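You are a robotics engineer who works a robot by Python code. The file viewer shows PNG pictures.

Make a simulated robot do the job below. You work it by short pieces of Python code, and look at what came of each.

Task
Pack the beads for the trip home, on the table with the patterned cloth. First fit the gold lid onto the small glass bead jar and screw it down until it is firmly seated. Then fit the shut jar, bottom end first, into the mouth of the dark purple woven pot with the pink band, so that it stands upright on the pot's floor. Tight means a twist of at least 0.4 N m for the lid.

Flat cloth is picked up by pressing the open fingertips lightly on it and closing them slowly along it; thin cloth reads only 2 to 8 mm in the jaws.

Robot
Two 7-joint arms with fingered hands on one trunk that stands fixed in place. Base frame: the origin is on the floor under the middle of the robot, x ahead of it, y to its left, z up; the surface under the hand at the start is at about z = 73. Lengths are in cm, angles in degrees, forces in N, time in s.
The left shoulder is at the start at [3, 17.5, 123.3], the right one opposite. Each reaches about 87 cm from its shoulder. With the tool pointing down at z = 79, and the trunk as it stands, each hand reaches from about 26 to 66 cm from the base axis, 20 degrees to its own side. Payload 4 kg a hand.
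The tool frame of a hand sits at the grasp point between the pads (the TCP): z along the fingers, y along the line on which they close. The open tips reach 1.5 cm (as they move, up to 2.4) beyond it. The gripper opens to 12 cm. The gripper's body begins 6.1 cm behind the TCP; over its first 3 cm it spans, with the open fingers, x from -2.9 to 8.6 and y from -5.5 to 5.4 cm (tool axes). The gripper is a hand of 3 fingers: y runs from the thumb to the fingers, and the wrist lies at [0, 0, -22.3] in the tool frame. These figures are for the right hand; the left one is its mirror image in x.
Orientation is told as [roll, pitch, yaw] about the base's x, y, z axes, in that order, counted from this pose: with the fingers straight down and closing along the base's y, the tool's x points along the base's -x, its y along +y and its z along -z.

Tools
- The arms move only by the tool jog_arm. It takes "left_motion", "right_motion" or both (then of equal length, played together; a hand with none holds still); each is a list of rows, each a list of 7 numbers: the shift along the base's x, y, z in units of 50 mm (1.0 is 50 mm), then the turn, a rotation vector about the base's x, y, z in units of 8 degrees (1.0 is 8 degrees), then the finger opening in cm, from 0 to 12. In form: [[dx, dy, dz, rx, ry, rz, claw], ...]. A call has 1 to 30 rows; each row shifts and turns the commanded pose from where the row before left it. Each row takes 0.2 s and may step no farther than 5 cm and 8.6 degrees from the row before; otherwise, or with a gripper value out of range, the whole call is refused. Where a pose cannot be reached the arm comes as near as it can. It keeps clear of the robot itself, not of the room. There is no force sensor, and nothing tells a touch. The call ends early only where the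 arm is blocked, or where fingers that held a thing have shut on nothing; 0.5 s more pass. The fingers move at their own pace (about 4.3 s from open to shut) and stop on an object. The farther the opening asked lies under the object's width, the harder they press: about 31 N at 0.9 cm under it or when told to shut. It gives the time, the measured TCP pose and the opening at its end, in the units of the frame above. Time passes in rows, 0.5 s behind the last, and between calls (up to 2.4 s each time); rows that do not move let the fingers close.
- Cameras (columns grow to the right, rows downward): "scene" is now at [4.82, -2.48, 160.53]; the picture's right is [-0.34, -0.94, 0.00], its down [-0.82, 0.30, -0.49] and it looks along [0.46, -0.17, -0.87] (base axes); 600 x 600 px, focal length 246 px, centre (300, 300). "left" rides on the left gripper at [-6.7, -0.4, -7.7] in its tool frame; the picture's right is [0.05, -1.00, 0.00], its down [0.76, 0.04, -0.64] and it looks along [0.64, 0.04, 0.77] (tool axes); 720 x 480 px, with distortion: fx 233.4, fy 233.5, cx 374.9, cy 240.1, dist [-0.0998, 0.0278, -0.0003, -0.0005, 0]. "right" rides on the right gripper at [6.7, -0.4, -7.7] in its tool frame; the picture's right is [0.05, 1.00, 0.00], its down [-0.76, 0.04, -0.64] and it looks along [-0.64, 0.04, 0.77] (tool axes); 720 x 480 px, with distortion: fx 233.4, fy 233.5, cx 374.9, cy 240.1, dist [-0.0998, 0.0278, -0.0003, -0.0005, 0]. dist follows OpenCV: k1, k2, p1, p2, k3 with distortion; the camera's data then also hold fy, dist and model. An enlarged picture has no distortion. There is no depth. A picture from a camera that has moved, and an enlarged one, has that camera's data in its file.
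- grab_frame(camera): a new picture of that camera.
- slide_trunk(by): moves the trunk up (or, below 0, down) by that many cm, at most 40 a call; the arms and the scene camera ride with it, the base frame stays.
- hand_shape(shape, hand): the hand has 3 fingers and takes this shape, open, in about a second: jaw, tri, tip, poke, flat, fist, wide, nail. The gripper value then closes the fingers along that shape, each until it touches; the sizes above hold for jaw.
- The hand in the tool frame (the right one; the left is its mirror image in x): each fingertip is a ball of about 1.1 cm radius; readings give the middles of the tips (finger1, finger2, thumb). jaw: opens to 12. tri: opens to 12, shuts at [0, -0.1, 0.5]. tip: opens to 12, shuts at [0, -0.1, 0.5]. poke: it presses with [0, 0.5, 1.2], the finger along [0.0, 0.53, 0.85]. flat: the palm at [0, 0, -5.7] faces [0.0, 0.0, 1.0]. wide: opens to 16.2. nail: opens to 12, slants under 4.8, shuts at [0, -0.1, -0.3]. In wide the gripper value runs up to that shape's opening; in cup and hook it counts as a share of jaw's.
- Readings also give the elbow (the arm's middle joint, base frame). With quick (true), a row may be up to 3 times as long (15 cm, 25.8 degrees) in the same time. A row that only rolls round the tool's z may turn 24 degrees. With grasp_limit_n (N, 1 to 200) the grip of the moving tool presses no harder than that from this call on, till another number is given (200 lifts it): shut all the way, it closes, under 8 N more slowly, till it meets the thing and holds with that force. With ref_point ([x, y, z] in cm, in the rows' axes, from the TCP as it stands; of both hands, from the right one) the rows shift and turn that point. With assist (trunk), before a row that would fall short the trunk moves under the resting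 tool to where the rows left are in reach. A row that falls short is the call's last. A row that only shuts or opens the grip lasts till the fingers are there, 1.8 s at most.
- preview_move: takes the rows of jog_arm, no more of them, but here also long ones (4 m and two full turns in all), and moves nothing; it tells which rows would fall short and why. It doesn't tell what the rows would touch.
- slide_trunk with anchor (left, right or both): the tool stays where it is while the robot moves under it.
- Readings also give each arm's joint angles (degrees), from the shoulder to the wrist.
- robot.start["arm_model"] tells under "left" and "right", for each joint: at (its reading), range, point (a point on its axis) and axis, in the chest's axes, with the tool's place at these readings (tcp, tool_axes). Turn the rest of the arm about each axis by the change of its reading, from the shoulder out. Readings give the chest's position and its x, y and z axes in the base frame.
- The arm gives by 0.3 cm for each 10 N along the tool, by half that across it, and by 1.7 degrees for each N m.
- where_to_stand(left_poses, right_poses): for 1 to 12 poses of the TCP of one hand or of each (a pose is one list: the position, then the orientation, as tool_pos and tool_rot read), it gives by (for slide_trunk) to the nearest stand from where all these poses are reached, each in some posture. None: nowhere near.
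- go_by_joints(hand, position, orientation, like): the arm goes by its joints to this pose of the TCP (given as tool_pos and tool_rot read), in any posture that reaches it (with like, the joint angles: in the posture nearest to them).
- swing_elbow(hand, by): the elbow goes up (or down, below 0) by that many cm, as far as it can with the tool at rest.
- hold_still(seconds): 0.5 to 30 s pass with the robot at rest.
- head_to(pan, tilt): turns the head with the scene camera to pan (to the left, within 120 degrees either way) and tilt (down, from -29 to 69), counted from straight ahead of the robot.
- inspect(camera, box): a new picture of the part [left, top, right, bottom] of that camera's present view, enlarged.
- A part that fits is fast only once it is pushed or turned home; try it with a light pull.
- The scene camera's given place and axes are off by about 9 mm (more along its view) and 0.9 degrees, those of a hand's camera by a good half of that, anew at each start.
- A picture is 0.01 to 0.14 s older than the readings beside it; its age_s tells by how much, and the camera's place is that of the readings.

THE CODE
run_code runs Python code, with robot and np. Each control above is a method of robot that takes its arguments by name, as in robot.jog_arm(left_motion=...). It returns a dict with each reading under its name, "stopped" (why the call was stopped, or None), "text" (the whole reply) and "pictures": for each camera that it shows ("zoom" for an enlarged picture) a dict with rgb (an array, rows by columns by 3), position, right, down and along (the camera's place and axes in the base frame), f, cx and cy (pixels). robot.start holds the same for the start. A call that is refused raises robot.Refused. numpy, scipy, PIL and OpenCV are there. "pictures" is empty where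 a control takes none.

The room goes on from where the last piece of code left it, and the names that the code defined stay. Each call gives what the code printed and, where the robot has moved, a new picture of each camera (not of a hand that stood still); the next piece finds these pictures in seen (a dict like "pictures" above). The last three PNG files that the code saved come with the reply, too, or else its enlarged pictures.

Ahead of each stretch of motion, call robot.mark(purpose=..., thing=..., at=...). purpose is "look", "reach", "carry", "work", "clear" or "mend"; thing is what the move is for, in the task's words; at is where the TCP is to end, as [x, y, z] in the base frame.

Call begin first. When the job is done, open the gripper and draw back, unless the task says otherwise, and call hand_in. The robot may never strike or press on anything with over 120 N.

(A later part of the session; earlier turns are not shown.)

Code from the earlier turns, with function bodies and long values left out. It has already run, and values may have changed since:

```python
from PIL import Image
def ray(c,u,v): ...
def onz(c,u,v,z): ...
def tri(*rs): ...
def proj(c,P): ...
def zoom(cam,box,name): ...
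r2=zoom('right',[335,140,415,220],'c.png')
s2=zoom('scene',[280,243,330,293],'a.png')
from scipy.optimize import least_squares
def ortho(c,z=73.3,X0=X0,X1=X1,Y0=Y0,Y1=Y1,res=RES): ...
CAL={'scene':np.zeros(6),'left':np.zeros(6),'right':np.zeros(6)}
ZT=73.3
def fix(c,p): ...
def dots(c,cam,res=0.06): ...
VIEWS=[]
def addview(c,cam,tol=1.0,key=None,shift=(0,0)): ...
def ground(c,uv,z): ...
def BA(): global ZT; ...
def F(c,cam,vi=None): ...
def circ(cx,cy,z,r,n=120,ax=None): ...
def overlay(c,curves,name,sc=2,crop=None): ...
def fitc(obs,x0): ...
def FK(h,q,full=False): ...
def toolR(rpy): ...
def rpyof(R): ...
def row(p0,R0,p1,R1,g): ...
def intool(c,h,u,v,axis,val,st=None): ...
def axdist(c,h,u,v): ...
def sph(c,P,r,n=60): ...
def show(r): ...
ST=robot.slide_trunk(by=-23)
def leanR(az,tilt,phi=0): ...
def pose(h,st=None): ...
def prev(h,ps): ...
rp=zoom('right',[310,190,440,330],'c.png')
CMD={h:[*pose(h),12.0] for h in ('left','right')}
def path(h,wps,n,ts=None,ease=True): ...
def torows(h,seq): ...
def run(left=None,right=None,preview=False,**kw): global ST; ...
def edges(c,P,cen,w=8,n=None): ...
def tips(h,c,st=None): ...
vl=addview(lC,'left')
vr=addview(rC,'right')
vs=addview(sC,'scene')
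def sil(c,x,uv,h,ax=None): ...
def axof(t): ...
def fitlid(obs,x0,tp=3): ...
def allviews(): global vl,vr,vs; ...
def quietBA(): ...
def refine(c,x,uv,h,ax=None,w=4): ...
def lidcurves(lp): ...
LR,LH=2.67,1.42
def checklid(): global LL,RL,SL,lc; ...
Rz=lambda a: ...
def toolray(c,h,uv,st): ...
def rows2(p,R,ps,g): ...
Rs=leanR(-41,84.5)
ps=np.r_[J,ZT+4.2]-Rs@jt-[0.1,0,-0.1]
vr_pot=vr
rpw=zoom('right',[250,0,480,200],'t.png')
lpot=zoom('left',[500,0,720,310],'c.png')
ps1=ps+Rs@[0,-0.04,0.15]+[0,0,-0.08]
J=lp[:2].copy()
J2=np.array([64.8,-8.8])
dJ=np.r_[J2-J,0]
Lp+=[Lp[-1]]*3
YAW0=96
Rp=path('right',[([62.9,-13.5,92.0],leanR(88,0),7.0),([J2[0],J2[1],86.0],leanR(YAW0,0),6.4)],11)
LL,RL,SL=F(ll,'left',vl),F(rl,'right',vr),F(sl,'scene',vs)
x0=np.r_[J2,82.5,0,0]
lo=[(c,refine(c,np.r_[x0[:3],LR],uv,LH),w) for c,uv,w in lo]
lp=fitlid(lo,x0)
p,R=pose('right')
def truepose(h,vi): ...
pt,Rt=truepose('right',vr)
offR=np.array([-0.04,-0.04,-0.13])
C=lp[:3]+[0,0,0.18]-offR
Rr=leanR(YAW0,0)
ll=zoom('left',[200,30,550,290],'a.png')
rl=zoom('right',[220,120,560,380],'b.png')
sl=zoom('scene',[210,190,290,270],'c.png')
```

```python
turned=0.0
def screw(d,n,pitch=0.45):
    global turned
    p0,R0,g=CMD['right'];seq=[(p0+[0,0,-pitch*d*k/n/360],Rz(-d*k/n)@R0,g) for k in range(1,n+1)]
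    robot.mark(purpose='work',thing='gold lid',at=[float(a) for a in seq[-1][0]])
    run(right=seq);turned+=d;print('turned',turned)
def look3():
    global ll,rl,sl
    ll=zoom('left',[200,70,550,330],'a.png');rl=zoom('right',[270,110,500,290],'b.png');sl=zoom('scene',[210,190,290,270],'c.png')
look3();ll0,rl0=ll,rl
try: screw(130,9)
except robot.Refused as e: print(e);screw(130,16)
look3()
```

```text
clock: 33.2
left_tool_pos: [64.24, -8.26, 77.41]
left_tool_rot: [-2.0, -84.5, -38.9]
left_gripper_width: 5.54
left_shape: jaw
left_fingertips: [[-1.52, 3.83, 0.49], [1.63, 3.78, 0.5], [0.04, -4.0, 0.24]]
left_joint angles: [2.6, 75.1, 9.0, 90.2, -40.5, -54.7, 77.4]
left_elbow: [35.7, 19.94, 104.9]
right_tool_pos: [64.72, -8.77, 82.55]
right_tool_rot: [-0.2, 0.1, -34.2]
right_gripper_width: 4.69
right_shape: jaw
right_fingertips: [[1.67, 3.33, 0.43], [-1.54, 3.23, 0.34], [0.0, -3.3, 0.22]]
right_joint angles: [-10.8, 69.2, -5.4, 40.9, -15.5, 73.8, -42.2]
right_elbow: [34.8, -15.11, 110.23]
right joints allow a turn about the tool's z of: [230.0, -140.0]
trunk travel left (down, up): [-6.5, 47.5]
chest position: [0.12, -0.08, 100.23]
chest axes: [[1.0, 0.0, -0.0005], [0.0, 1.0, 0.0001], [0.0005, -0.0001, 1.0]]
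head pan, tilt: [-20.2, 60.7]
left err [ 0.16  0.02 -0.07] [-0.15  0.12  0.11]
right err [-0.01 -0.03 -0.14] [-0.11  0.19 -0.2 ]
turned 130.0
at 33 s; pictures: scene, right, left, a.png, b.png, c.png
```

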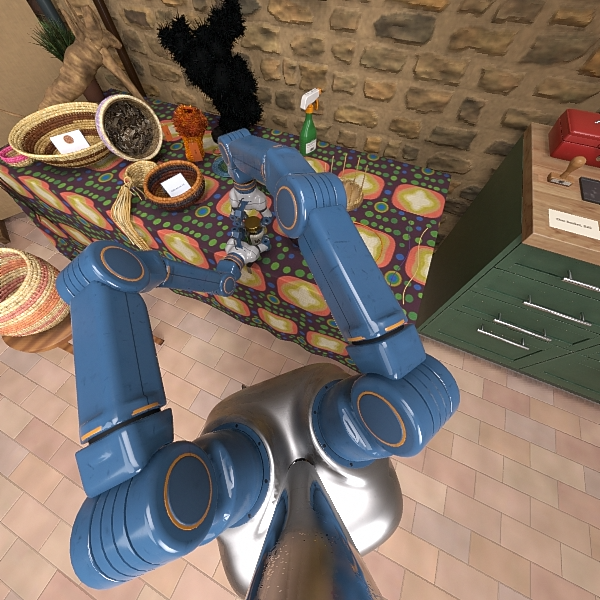

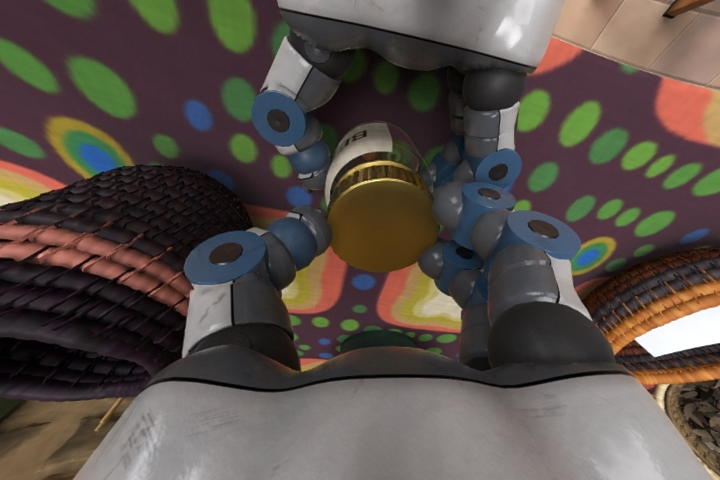

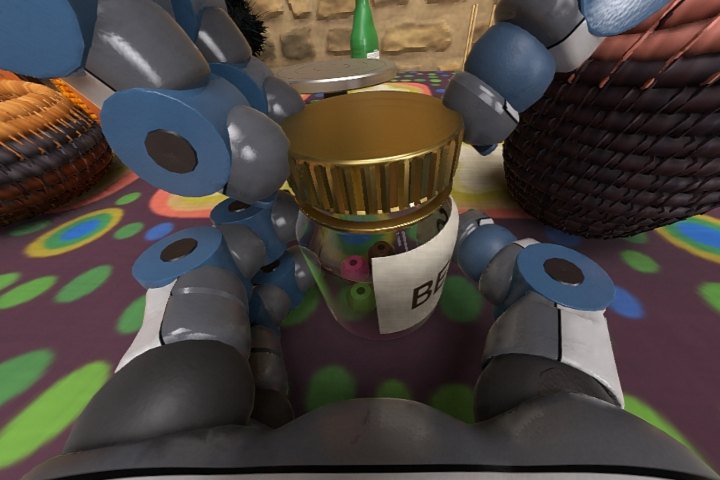

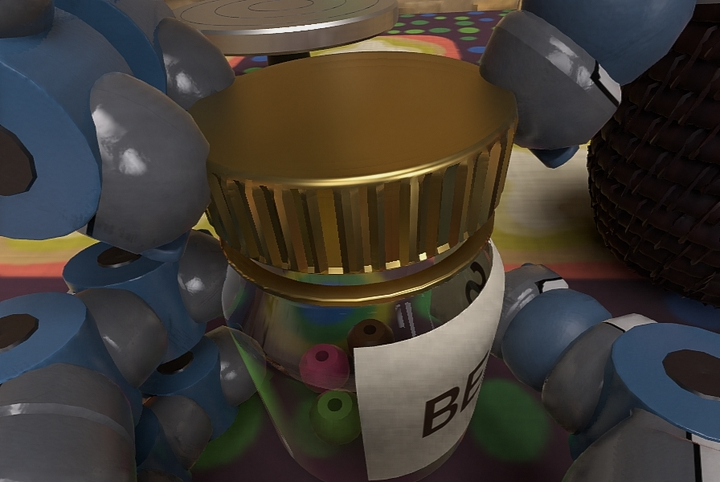

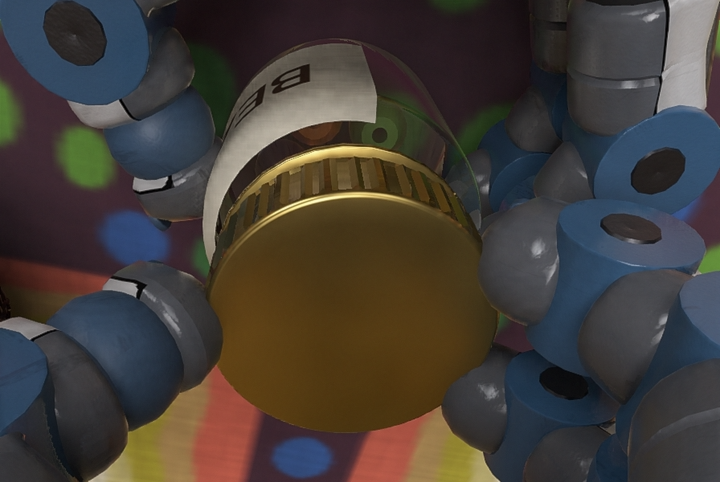

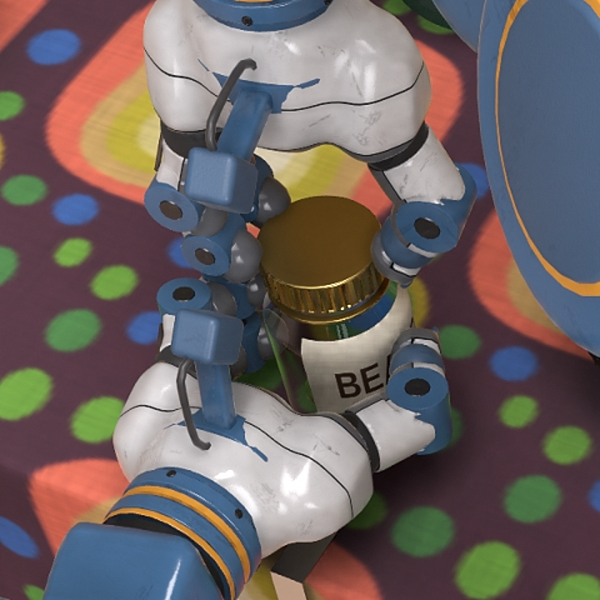

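```python
ll1,rl1=ll,rl
screw(125,9,0.62)
look3()
```

```text
clock: 35.5
left_tool_pos: [64.27, -8.22, 77.42]
left_tool_rot: [-1.1, -84.3, -40.4]
left_gripper_width: 5.5
left_shape: jaw
left_fingertips: [[-1.52, 3.83, 0.49], [1.63, 3.78, 0.5], [0.03, -3.87, 0.29]]
left_joint angles: [2.5, 75.0, 8.9, 90.0, -41.0, -54.3, 77.7]
left_elbow: [35.7, 19.94, 104.9]
right_tool_pos: [64.65, -8.83, 82.49]
right_tool_rot: [0.1, -0.3, -158.8]
right_gripper_width: 4.7
right_shape: jaw
right_fingertips: [[1.74, 3.24, 0.45], [-1.36, 3.2, 0.44], [0.0, -3.3, 0.22]]
right_joint angles: [-17.2, 70.9, -25.0, 41.0, 3.7, 73.0, 75.5]
right_elbow: [34.29, -12.3, 110.43]
right joints allow a turn about the tool's z of: [110.0, -260.0]
trunk travel left (down, up): [-6.5, 47.5]
chest position: [0.13, -0.07, 100.23]
chest axes: [[1.0, 0.0, -0.0006], [0.0, 1.0, 0.0], [0.0006, 0.0, 1.0]]
head pan, tilt: [-20.2, 60.7]
left err [ 0.19  0.06 -0.06] [ 0.05  0.22 -0.49]
right err [-0.08 -0.09  0.02] [-0.2   0.24  0.2 ]
turned 255.0
at 35 s; pictures: scene, right, a.png, b.png, c.png
```

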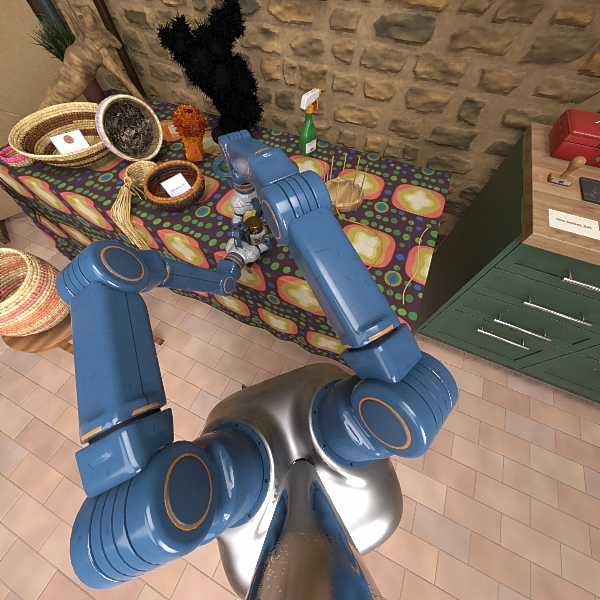

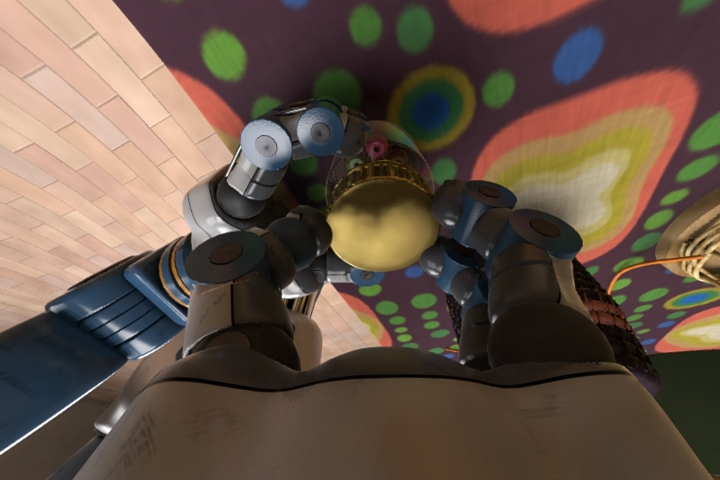

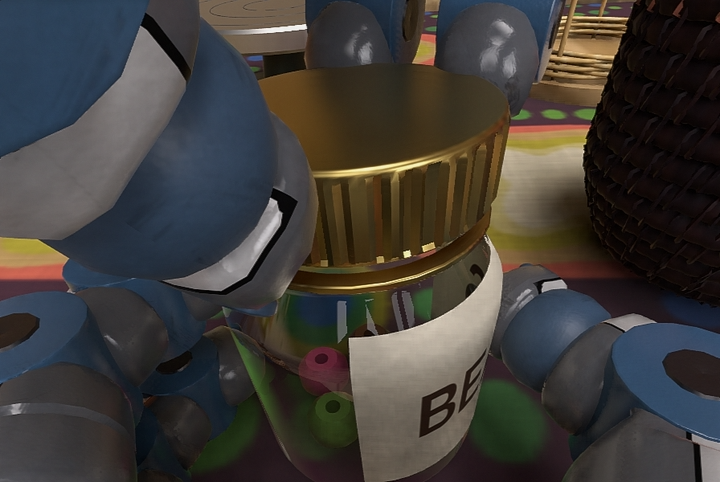

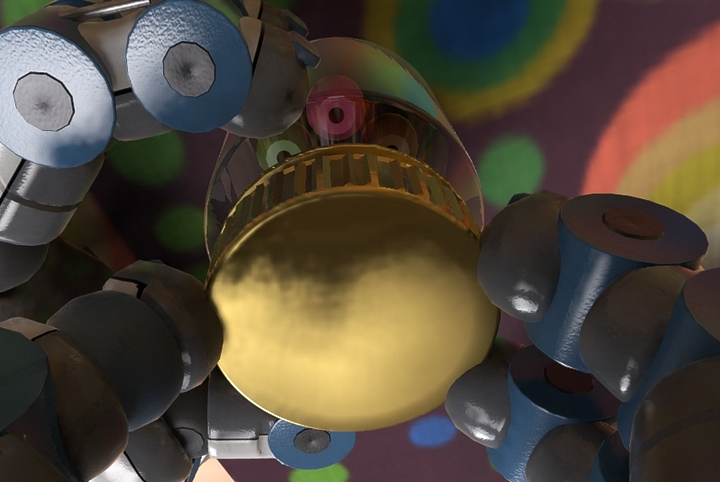

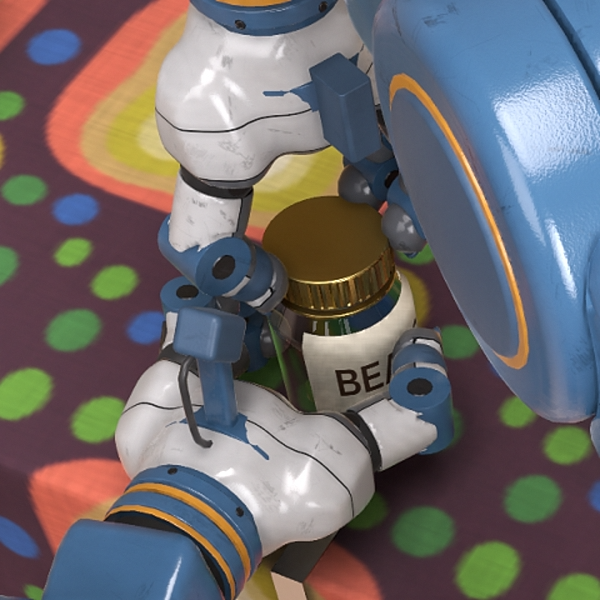

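```python
ll2,rl2=ll,rl;ST2=ST
allviews();quietBA()
LL,RL,SL=F(ll,'left',vl),F(rl,'right',vr),F(sl,'scene',vs)
x0=np.r_[64.7,-8.8,82.2,0,0]
lo=[(LL,[(390,65),(330,68),(280,78),(450,72),(490,86),(509,112),(500,175),(350,265),(400,258),(440,243),(470,225)],.02),(RL,[(355,430),(280,415),(430,410),(235,383),(350,154),(300,166),(410,165)],.02),(SL,[(325,196),(290,204),(365,205)],.04)]
lp=fitlid(lo,x0,tp=10)
def fitring(obs,x0):
    f=lambda x:np.concatenate([sil(c,np.r_[x[:3],2.69],uv,0.15,axof(x[3:]))/w for c,uv,w in obs]+[x[3:]/1.])
    s=least_squares(f,x0,loss='soft_l1');print('ring',s.x,np.abs(s.fun).max());return s.x
rg=fitring([(LL,[(350,294),(300,292),(400,286),(450,264),(480,238),(492,215)],.02),(RL,[(350,144),(290,158),(420,159),(250,187),(458,190)],.02)],np.r_[64.7,-8.8,80.5,0,0])
for c,n in ((LL,'a'),(RL,'b'),(SL,'c')): overlay(c,lidcurves(lp)+[circ(*rg[:3],2.69,60,axof(rg[3:]))],n+'.png',sc=2)
L1,R1_=F(ll1,'left'),F(rl1,'right')
fitlid([(L1,[(370,52),(290,61),(450,59),(517,105),(505,180),(340,273),(400,268),(280,265),(460,240)],.02),(R1_,[(355,432),(280,418),(430,413),(235,385),(350,157)],.02)],x0,tp=10)
fitring([(L1,[(350,305),(290,299),(410,296),(460,272),(245,273),(492,230)],.02),(R1_,[(350,143),(290,157),(420,159)],.02)],np.r_[64.7,-8.8,80.5,0,0]);
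```

```text
left 4 4 99
right 14 14 100
scene 28 28 100
scene [-0.3   0.67 -1.3  -0.07  0.36  0.07] [0.06 0.05 0.08 0.03 0.04 0.05]
left [-0.03 -0.11  0.47 -0.1   0.32 -0.12] [0.03 0.03 0.04 0.04 0.03 0.05]
right [-0.18  0.38 -0.6   0.35  0.16  0.62] [0.03 0.03 0.04 0.03 0.04 0.04]
ZT 73.07387775277125 0.03594667462551646
31 left 4 med 0.016 [-0.01 -0.05 -0.03  0.03 -0.02 -0.  ]
32 right 14 med 0.012 [-0.07  0.04 -0.06 -0.06 -0.08  0.03]
33 scene 28 med 0.003 [-0.  0. -0.  0.  0. -0.]
lid [64.89 -9.01 82.2   1.95 -0.45] res 3.451274126933795
ring [64.88 -9.05 80.54 -0.22  5.64] 5.637108382328503
lid [64.63 -8.71 82.2  -1.59  2.16] res 3.159575067223624
ring [64.64 -8.72 80.25 -0.05  0.77] 2.5245314577329263
at 35 s; pictures: a.png, b.png, c.png
```

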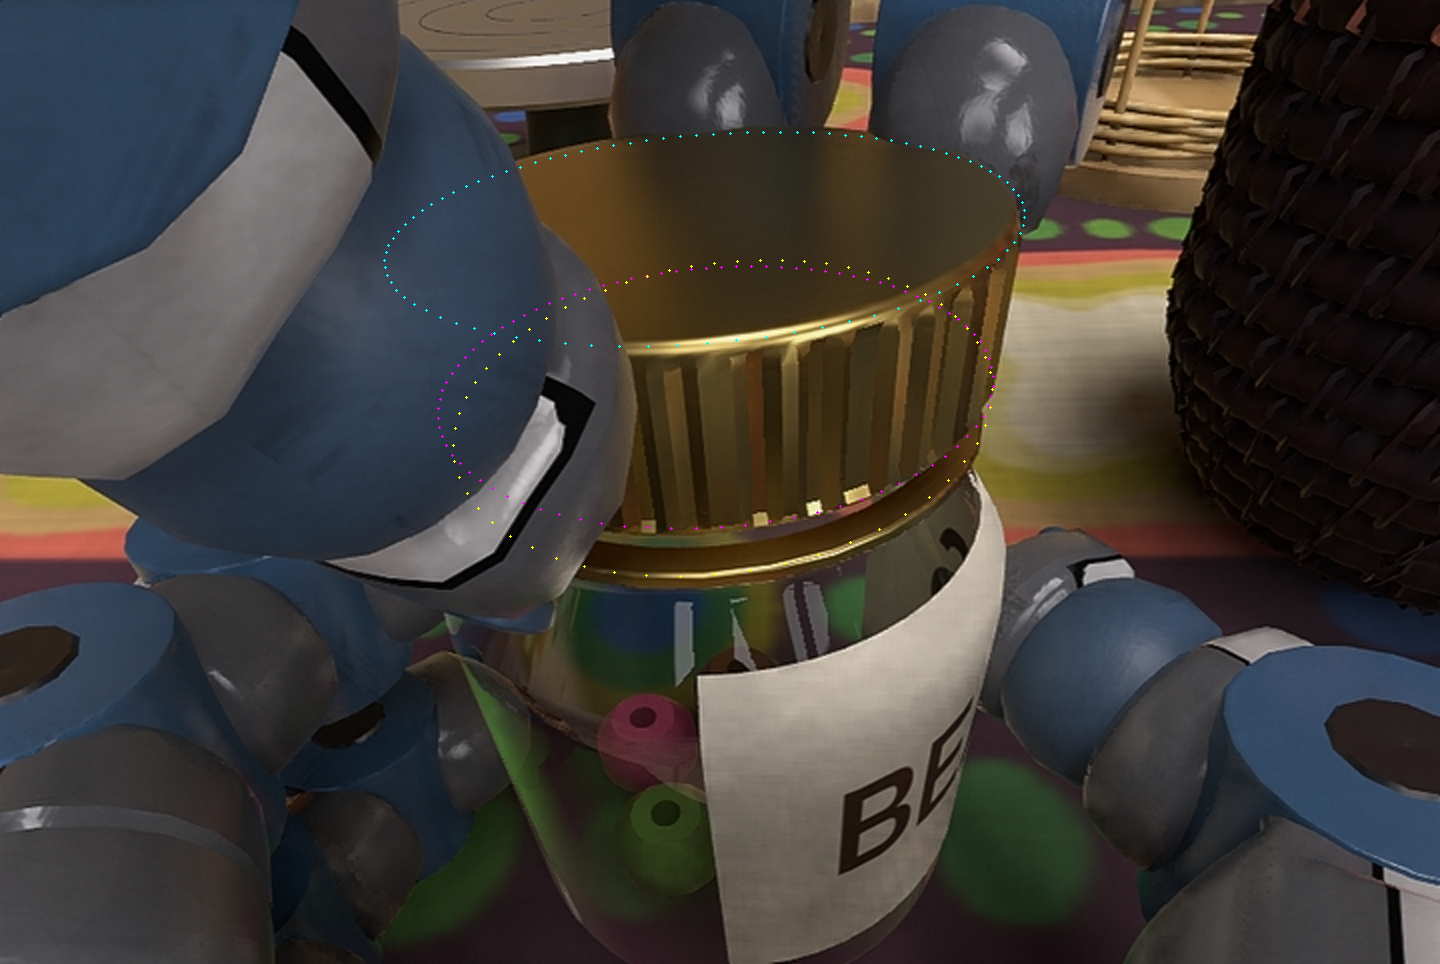

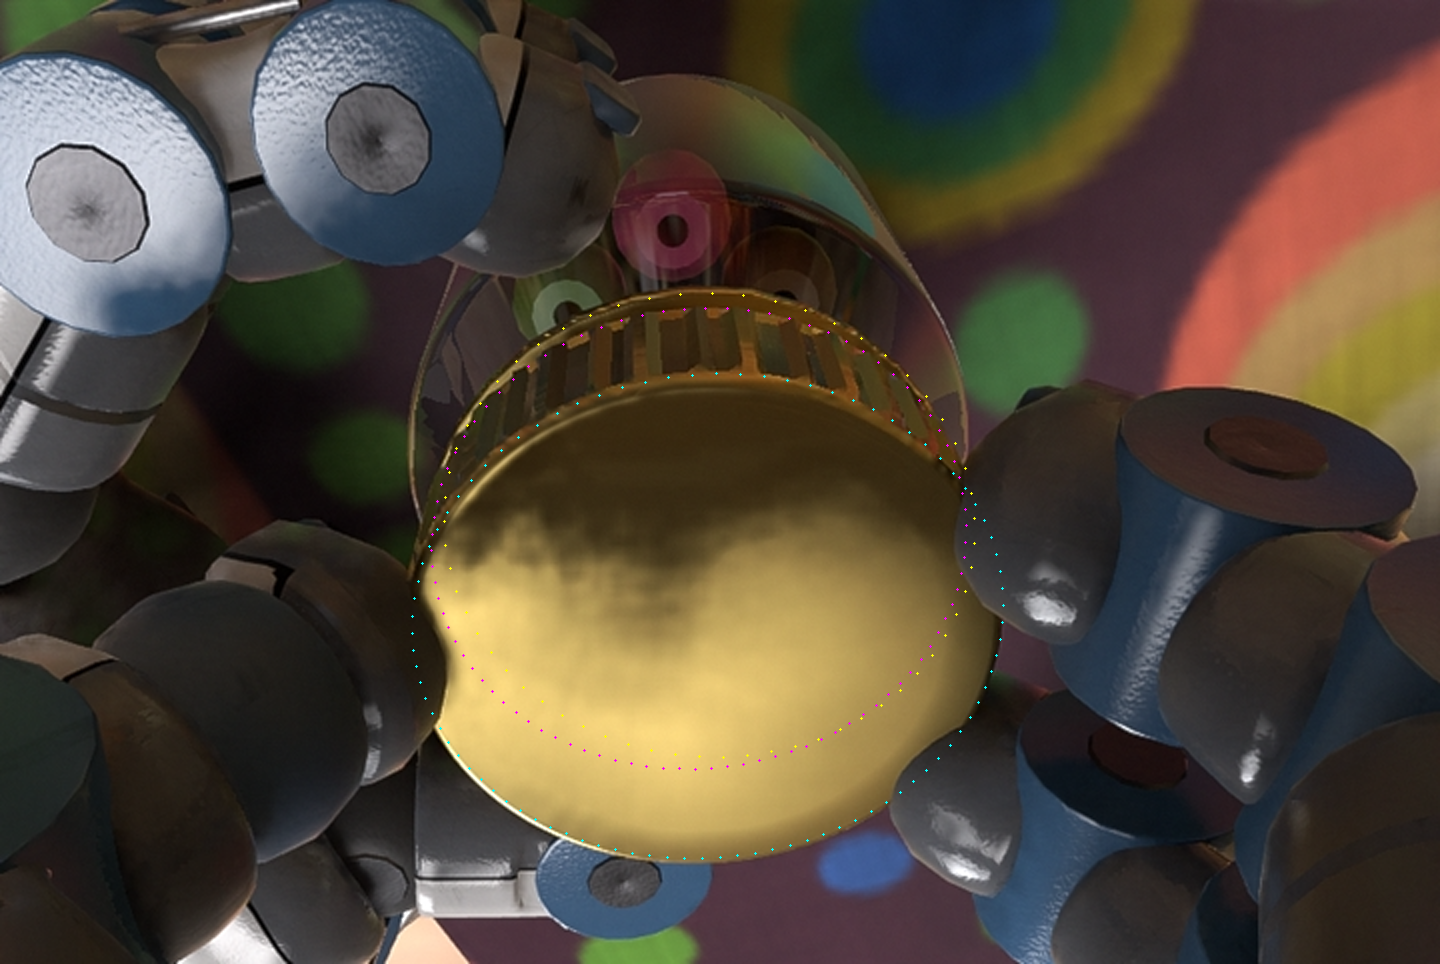

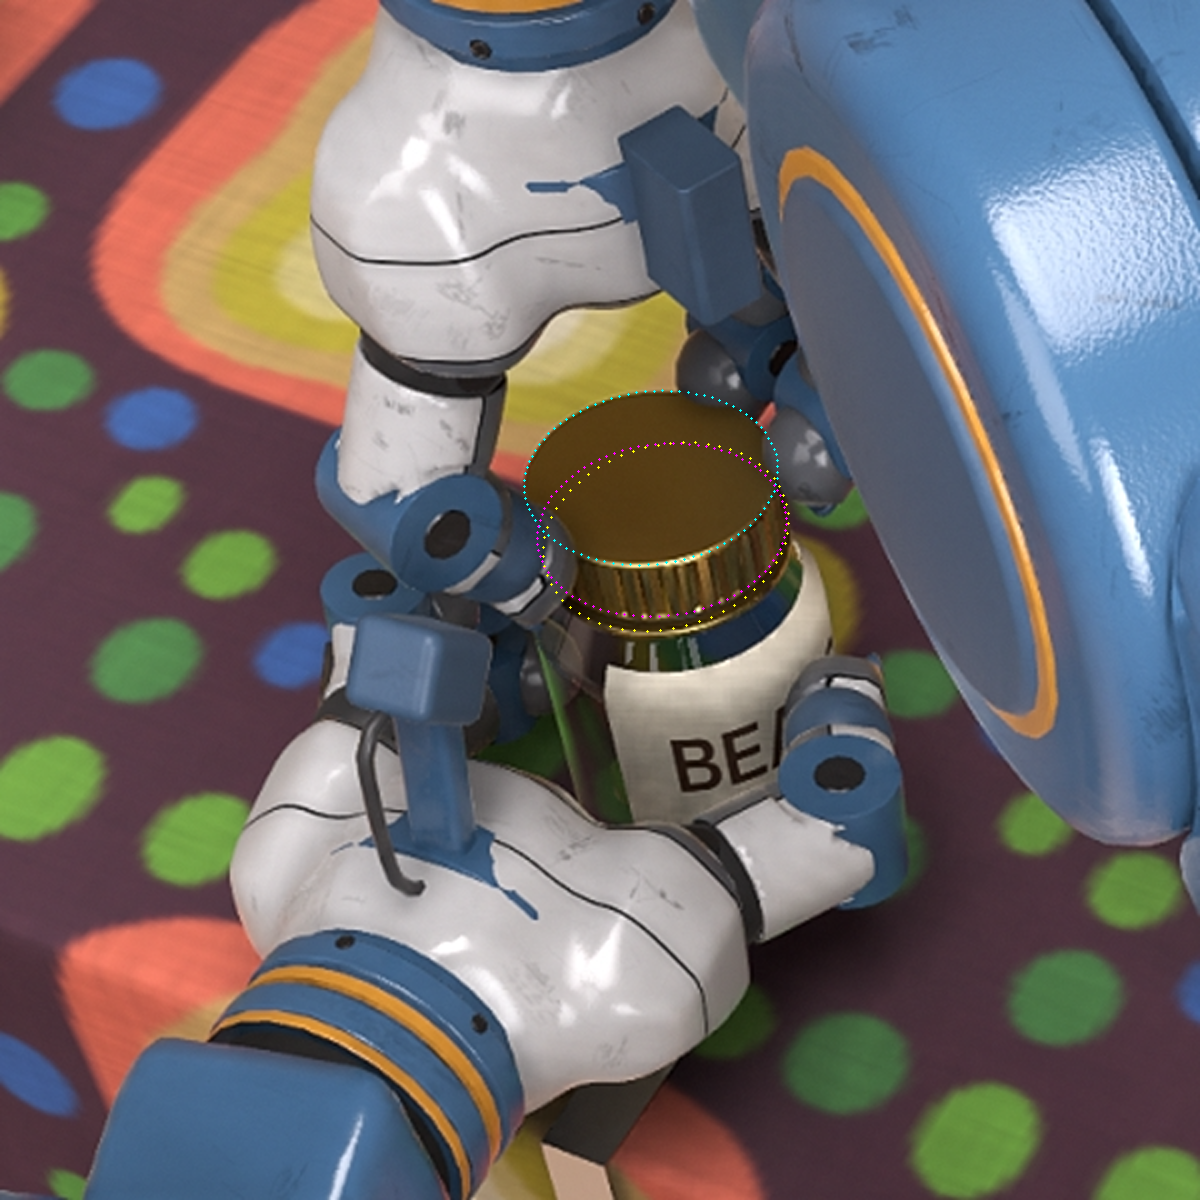

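```python
pt,Rt=truepose('right',vr);print('lid in tool',Rt.T@(lp[:3]-pt),pt)
ec=np.array([0,0.22,0])
def screw(d,n,pitch=0.45,back=(0,0,0)):
    global turned
    p0,R0,g=CMD['right'];c=p0+R0@ec;seq=[]
    for k in range(1,n+1):
        R_=Rz(-d*k/n)@R0;seq.append((c+(np.array(back)+[0,0,-pitch*d/360])*k/n-R_@ec,R_,g))
    robot.mark(purpose='work',thing='gold lid',at=[float(a) for a in seq[-1][0]])
    run(right=seq);turned+=d;print('turned',turned)
screw(45,6,0.4,back=(-0.13,0.2,0))
look3()
```

```text
lid in tool [0.16 0.35 0.37] [64.62 -8.75 82.57]
clock: 37.2
left_tool_pos: [63.99, -8.5, 77.37]
left_tool_rot: [-3.0, -84.5, -39.3]
left_gripper_width: 5.48
left_shape: jaw
left_fingertips: [[-1.57, 3.87, 0.61], [1.48, 3.8, 0.53], [0.06, -3.9, 0.24]]
left_joint angles: [2.8, 75.0, 8.9, 90.0, -42.3, -54.2, 78.6]
left_elbow: [36.23, 20.13, 104.65]
right_tool_pos: [64.89, -8.45, 82.93]
right_tool_rot: [-0.6, 0.5, 157.1]
right_gripper_width: 4.49
right_shape: jaw
right_fingertips: [[1.88, 2.83, 0.31], [-0.97, 3.49, 0.36], [0.03, -3.16, 0.21]]
right_joint angles: [-19.5, 71.5, -31.8, 41.5, 10.9, 72.5, 117.2]
right_elbow: [34.14, -11.51, 110.49]
right joints allow a turn about the tool's z of: [60.0, -310.0]
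trunk travel left (down, up): [-6.5, 47.5]
chest position: [0.01, -0.02, 100.24]
chest axes: [[1.0, 0.0, 0.0001], [0.0, 1.0, -0.0001], [-0.0001, 0.0001, 1.0]]
head pan, tilt: [-20.2, 60.7]
left err [-0.09 -0.22 -0.11] [-0.22  0.19 -1.29]
right err [0.13 0.1  0.51] [ 0.35 -0.7   1.1 ]
turned 300.0
at 37 s; pictures: scene, right, a.png, b.png, c.png
```

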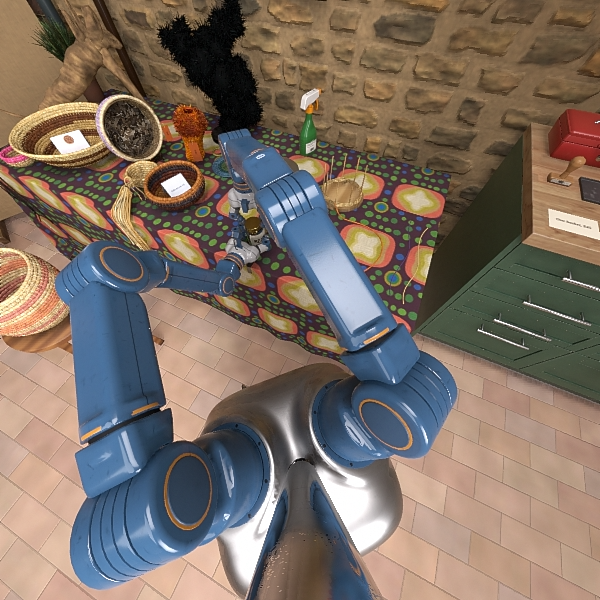

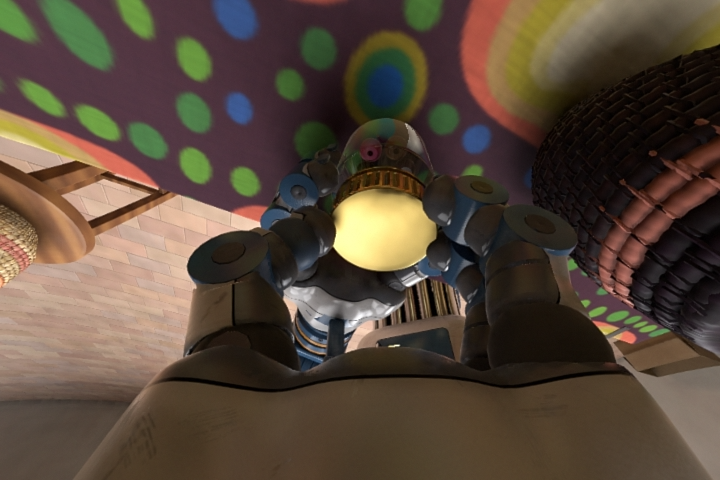

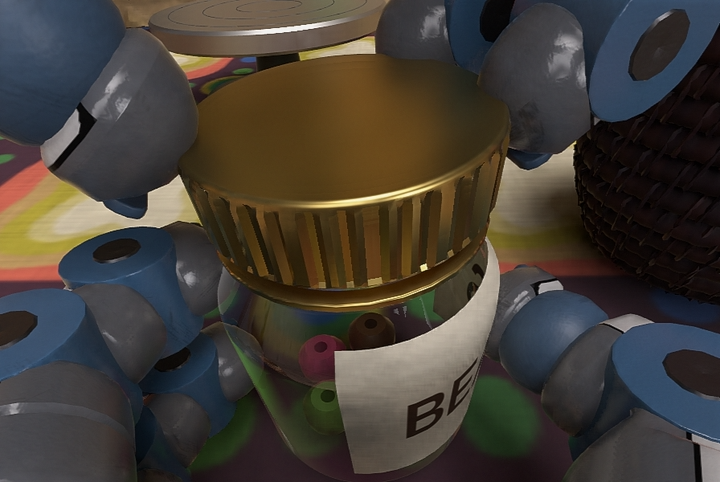

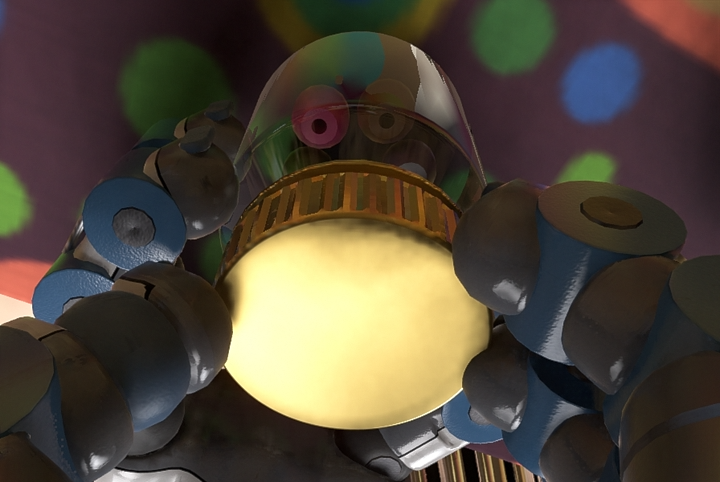

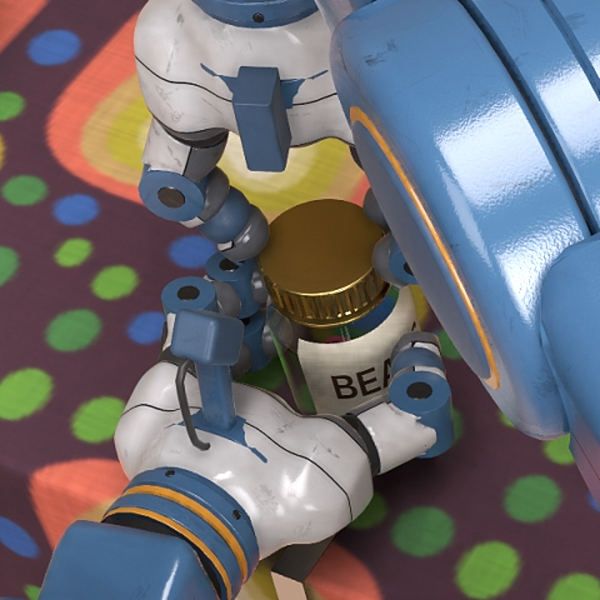

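```python
ll3,rl3=ll,rl;ST3=ST
p0,R0,g=CMD['right']
robot.mark(purpose='reach',thing='gold lid',at=[float(a) for a in p0+[0,0,-0.15]])
run(right=[(p0+[0,0,0.2],R0,5.0),(p0+[0,0,0.2],R0,5.8),(p0+[0,0,-0.1],R0,5.8)])
allviews();quietBA();look3()
LL,RL,SL=F(ll,'left',vl),F(rl,'right',vr),F(sl,'scene',vs)
```

```text
clock: 39.0
left_tool_pos: [64.28, -8.25, 77.56]
left_tool_rot: [-0.1, -84.4, -40.9]
left_gripper_width: 5.5
left_shape: jaw
left_fingertips: [[-1.6, 3.81, 0.52], [1.48, 3.8, 0.53], [0.02, -3.97, 0.29]]
left_joint angles: [2.4, 75.0, 9.0, 90.2, -40.2, -54.6, 77.1]
left_elbow: [36.11, 19.99, 104.89]
right_tool_pos: [64.7, -8.41, 82.35]
right_tool_rot: [-0.2, -0.1, 156.0]
right_gripper_width: 5.77
right_shape: jaw
right_fingertips: [[1.47, 4.01, 0.47], [-1.48, 3.99, 0.47], [-0.03, -4.08, 0.45]]
right_joint angles: [-19.4, 72.2, -32.0, 40.9, 10.9, 73.0, 118.3]
right_elbow: [34.05, -11.28, 109.99]
right joints allow a turn about the tool's z of: [60.0, -310.0]
trunk travel left (down, up): [-6.5, 47.5]
chest position: [0.05, -0.06, 100.27]
chest axes: [[1.0, 0.0, -0.0006], [0.0, 1.0, 0.0], [0.0006, 0.0, 1.0]]
head pan, tilt: [-20.2, 60.7]
left err [0.2  0.03 0.08] [0.06 0.08 0.  ]
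right err [-0.06  0.14  0.03] [ 0.22  0.01 -0.  ]
left 5 5 101
right 9 8 101
scene 29 29 101
scene [-0.29  0.66 -1.29 -0.08  0.36  0.07] [0.06 0.05 0.08 0.03 0.04 0.04]
left [-0.01 -0.11  0.46 -0.11  0.31 -0.12] [0.03 0.03 0.04 0.04 0.03 0.04]
right [-0.19  0.37 -0.6   0.35  0.16  0.62] [0.03 0.03 0.04 0.03 0.04 0.04]
ZT 73.08701663824019 0.033046354482549736
34 left 5 med 0.01 [-0.01  0.02 -0.01 -0.03 -0.01 -0.01]
35 right 8 med 0.005 [-0.03 -0.04  0.04  0.01 -0.02  0.01]
36 scene 29 med 0.003 [-0. -0. -0.  0.  0. -0.]
at 39 s; pictures: scene, right, a.png, b.png, c.png
```

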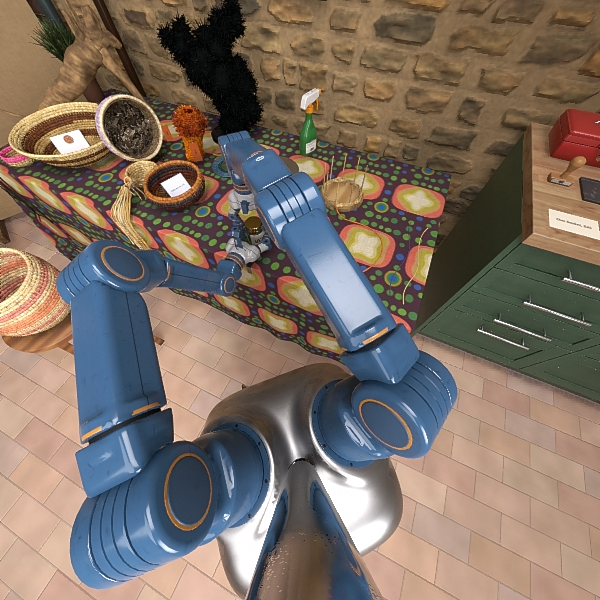

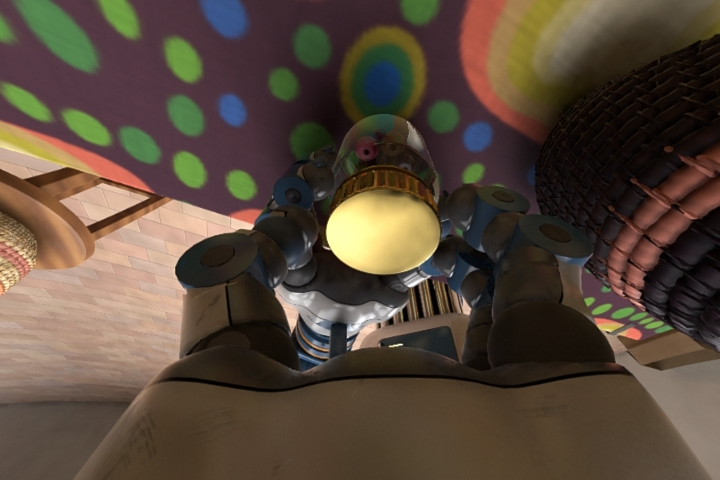

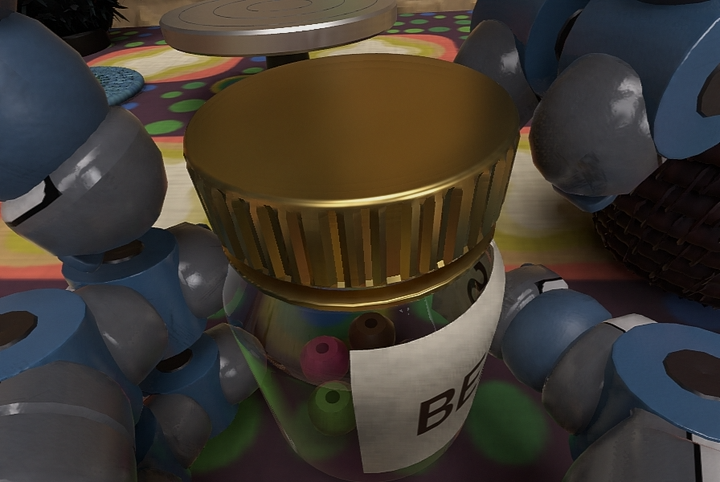

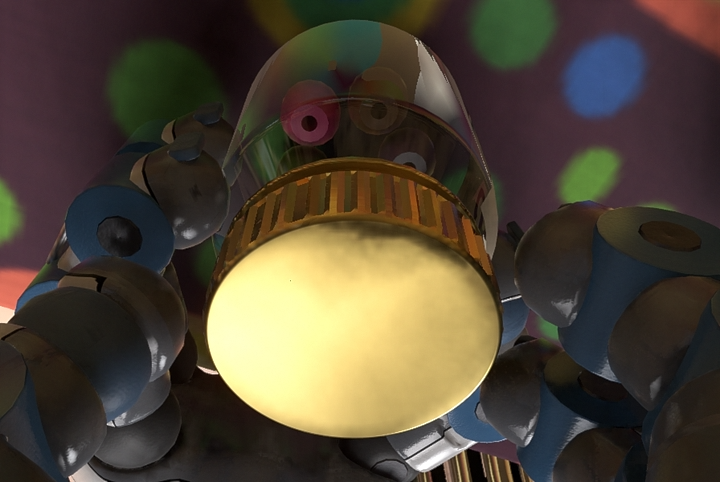

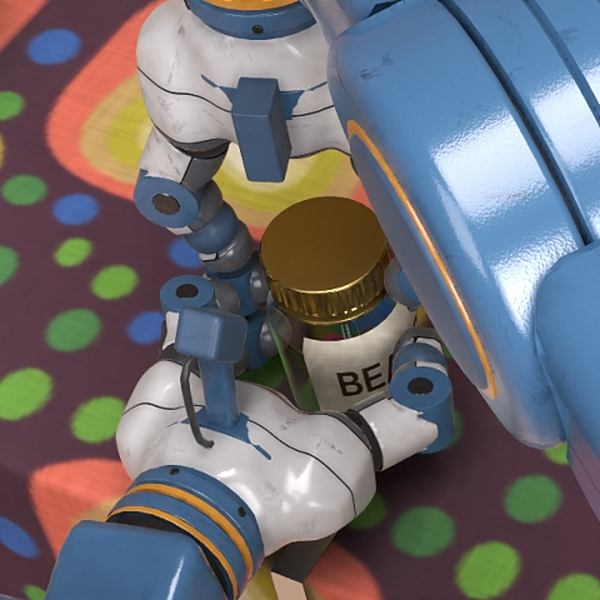

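```python
x0=np.r_[64.7,-8.7,82.2,0,0]
lo=[(LL,[(365,54),(290,64),(450,62),(183,147),(520,125),(215,95),(500,88),(197,195),(508,180)],.02),(RL,[(350,437),(280,424),(430,423),(206,330),(502,325),(230,388),(480,385)],.02),(SL,[(325,197),(290,205),(260,243)],.04)]
lo=[(c,refine(c,np.r_[x0[:3],LR],uv,LH),w) for c,uv,w in lo]+[(LL,[(340,289),(400,282),(290,284)],.02),(RL,[(350,170)],.02)]
lp=fitlid(lo,x0,tp=10)
pt,Rt=truepose('right',vr);print('lid in tool',Rt.T@(lp[:3]-pt),pt)
ll4=zoom('left',[290,170,450,280],'t.png')
p0,R0,g=CMD['right'];d=(lp[:3]-R0@[0,0.22,0.0])-pt;print(d)
assert np.linalg.norm(d)<0.5
p1=p0+d
robot.mark(purpose='reach',thing='gold lid',at=[float(a) for a in p1])
run(right=[(p1,R0,5.5),(p1,R0,3.7),(p1,R0,3.7)])
screw(14,4,0.0)
ll5=zoom('left',[290,170,450,280],'t.png')
look3()
Image.fromarray(np.vstack([ll4['rgb'],ll5['rgb']])).save('c.png')
```

```text
lid [64.51 -8.76 82.31 -3.01  3.39] res 5.318072349190906
lid in tool [-0.04  0.43 -0.02] [64.72 -8.38 82.29]
[-0.12 -0.18  0.02]
clock: 40.7
left_tool_pos: [64.27, -8.29, 77.56]
left_tool_rot: [1.1, -84.3, -42.2]
left_gripper_width: 5.5
left_shape: jaw
left_fingertips: [[-1.6, 3.81, 0.52], [1.38, 3.79, 0.4], [0.02, -3.97, 0.29]]
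left_joint angles: [2.3, 75.0, 8.9, 90.2, -40.3, -54.5, 77.1]
left_elbow: [36.11, 19.99, 104.89]
right_tool_pos: [64.72, -8.54, 82.43]
right_tool_rot: [-0.1, -0.1, 156.0]
right_gripper_width: 4.44
right_shape: jaw
right_fingertips: [[1.54, 3.23, 0.48], [-1.51, 3.13, 0.52], [-0.02, -3.34, 0.29]]
right_joint angles: [-19.4, 71.9, -32.0, 41.7, 10.9, 72.6, 118.1]
right_elbow: [34.2, -11.44, 110.5]
right joints allow a turn about the tool's z of: [60.0, -310.0]
trunk travel left (down, up): [-6.5, 47.5]
chest position: [0.06, -0.06, 100.27]
chest axes: [[1.0, 0.0, -0.0007], [0.0, 1.0, 0.0], [0.0007, 0.0, 1.0]]
head pan, tilt: [-20.2, 60.7]
left err [ 0.19 -0.01  0.08] [ 0.21  0.08 -0.11]
right err [0.08 0.19 0.09] [ 0.13  0.05 -0.  ]
clock: 42.0
left_tool_pos: [64.22, -8.52, 77.46]
left_tool_rot: [0.0, -84.2, -42.2]
left_gripper_width: 5.47
left_shape: jaw
left_fingertips: [[-1.6, 3.81, 0.52], [1.5, 3.82, 0.51], [-0.02, -3.86, 0.22]]
left_joint angles: [2.6, 75.0, 8.9, 89.7, -42.1, -53.9, 78.4]
left_elbow: [36.08, 20.08, 104.79]
right_tool_pos: [64.52, -8.71, 82.22]
right_tool_rot: [0.0, 0.0, 143.2]
right_gripper_width: 4.47
right_shape: jaw
right_fingertips: [[1.96, 3.01, 0.41], [-1.18, 3.29, 0.52], [-0.02, -3.34, 0.29]]
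right_joint angles: [-19.8, 72.5, -34.0, 41.2, 13.0, 73.0, 130.3]
right_elbow: [34.52, -11.43, 110.19]
right joints allow a turn about the tool's z of: [50.0, -320.0]
trunk travel left (down, up): [-6.5, 47.5]
chest position: [0.07, -0.07, 100.27]
chest axes: [[1.0, 0.0, -0.0008], [0.0, 1.0, 0.0001], [0.0008, -0.0001, 1.0]]
head pan, tilt: [-20.2, 60.7]
left err [ 0.14 -0.24 -0.02] [ 0.2   0.22 -1.2 ]
right err [-0.17  0.04 -0.12] [0.  0.  1.2]
turned 314.0
at 42 s; pictures: scene, right, a.png, b.png, c.png
```

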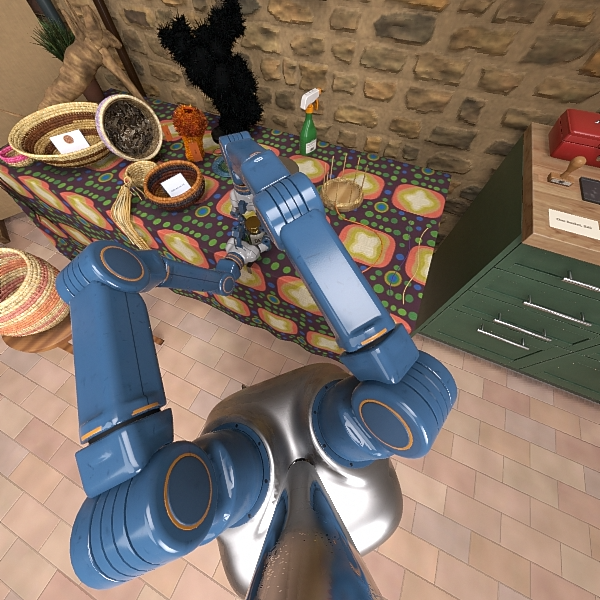

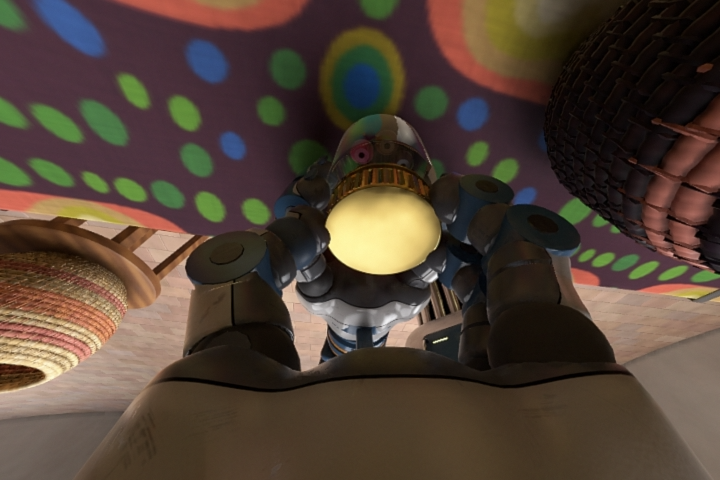

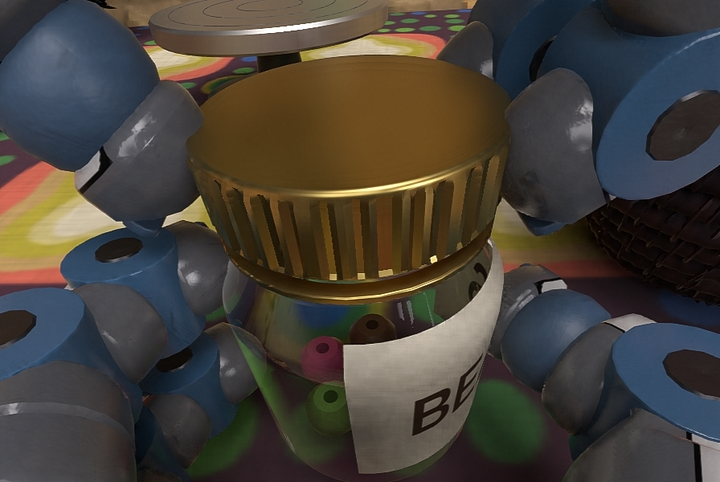

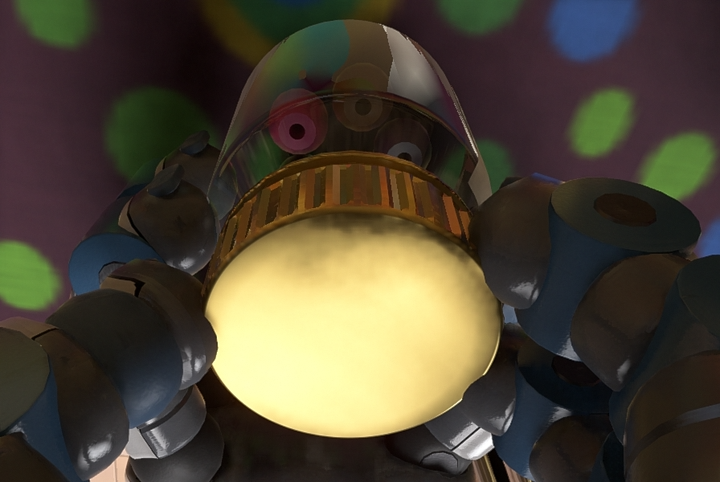

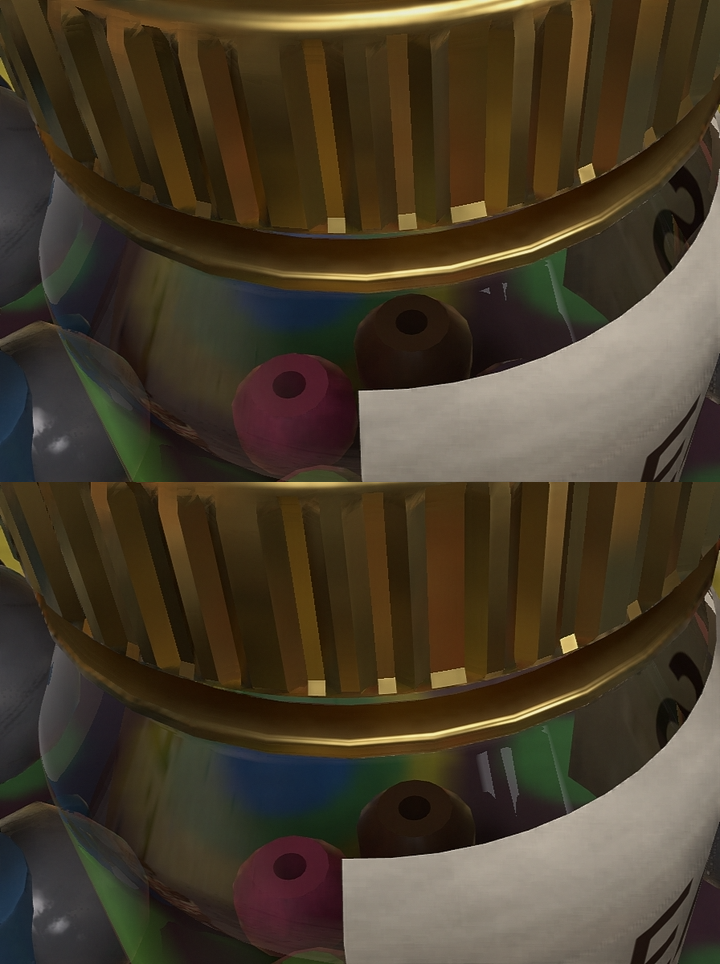

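```python
RPW=F(rpw,'right',vr_pot);R2=F(r2,'right',0);RP=F(rp,'right',4);S2=F(s2,'scene',2)
def torus_res(c,uv,x):
    Pc=circ(x[0],x[1],x[2],x[3],720);o=[]
    for q in uv:
        a,d=ray(c,*q);o.append(np.linalg.norm(np.cross(Pc-a,d),axis=1).min()-x[4])
    return np.array(o)
po=[(RPW,[(210,215),(502,230),(360,70),(250,110),(455,122),(360,444),(250,398),(480,395),(200,330),(520,320)]),
    (R2,[(232,318),(488,318),(360,209),(360,459),(260,424),(460,424),(290,232),(430,230)]),
    (RP,[(365,441),(260,418),(480,415),(243,340),(491,335),(365,266),(300,281),(430,279)]),
    (S2,[(290,47),(163,175),(416,165),(290,266),(200,77),(385,72)])]
s=least_squares(lambda x:np.concatenate([torus_res(c,uv,x) for c,uv in po]),[59.9,-24.6,87,4.43,.48],loss='soft_l1',f_scale=.05);POT=s.x;print(POT,s.fun)
print('floor centre',onz(RPW,371,224,ZT+.65))
def potc(n=70): return [circ(*POT[:3],POT[3]-POT[4],n),circ(*POT[:3],POT[3]+POT[4],n)]
d=dict(RPW);d['rgb']=(255*(RPW['rgb']/255.)**0.45).astype(np.uint8);overlay(d,potc()+[circ(*POT[:2],ZT+.65,3.1)],'a.png')
overlay(RP,potc()+[circ(*POT[:2],ZT+.3,4.0),circ(*POT[:2],ZT+8,6.1)],'b.png');
overlay(F(lpot,'left',25),[circ(*POT[:2],ZT+.3,4.0),circ(*POT[:2],ZT+2,5.0),circ(*POT[:2],ZT+8,6.1)],'c.png');
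pR,RR,g=CMD['right'];pL,RLc,_=CMD['left']
above=np.r_[POT[:2],98.4]-RR@[0,0.3,0]
Rp=path('right',[(pR+[-0.3,-0.2,3],RR,g),([62.2,-11.3,94.5],RR,g),([61.0,-16.5,98.7],RR,g),(above,RR,g)],18)
Lp=path('left',[(pL+[-4.0,3.6,1.2],RLc,8.6),([57.5,-1.0,86],RLc,8.6)],18)
run(Lp,Rp,preview=True)
```

```text
[ 60.07 -24.73  86.55   4.49   0.43] [ 0.01  0.04 -0.03 -0.12  0.04  0.09  0.01  0.14 -0.04 -0.07  0.02 -0.03
  0.05 -0.01 -0.09 -0.03  0.16  0.1  -0.02  0.1   0.21  0.02 -0.04 -0.16
 -0.07 -0.06 -0.    0.06 -0.11  0.01 -0.26  0.12]
floor centre [ 59.91 -24.66  73.74]
every row is in reach
left fingertips at the last pose, as now bent (base frame): [[60.6, 1.4, 87.4], [60.4, 1.6, 84.3], [55.3, -4.2, 85.8]]
right fingertips at the last pose, as now bent (base frame): [[60.0, -28.1, 98.0], [57.3, -26.4, 97.9], [62.3, -21.8, 98.1]]
at 42 s; pictures: scene, a.png, b.png, c.png
```

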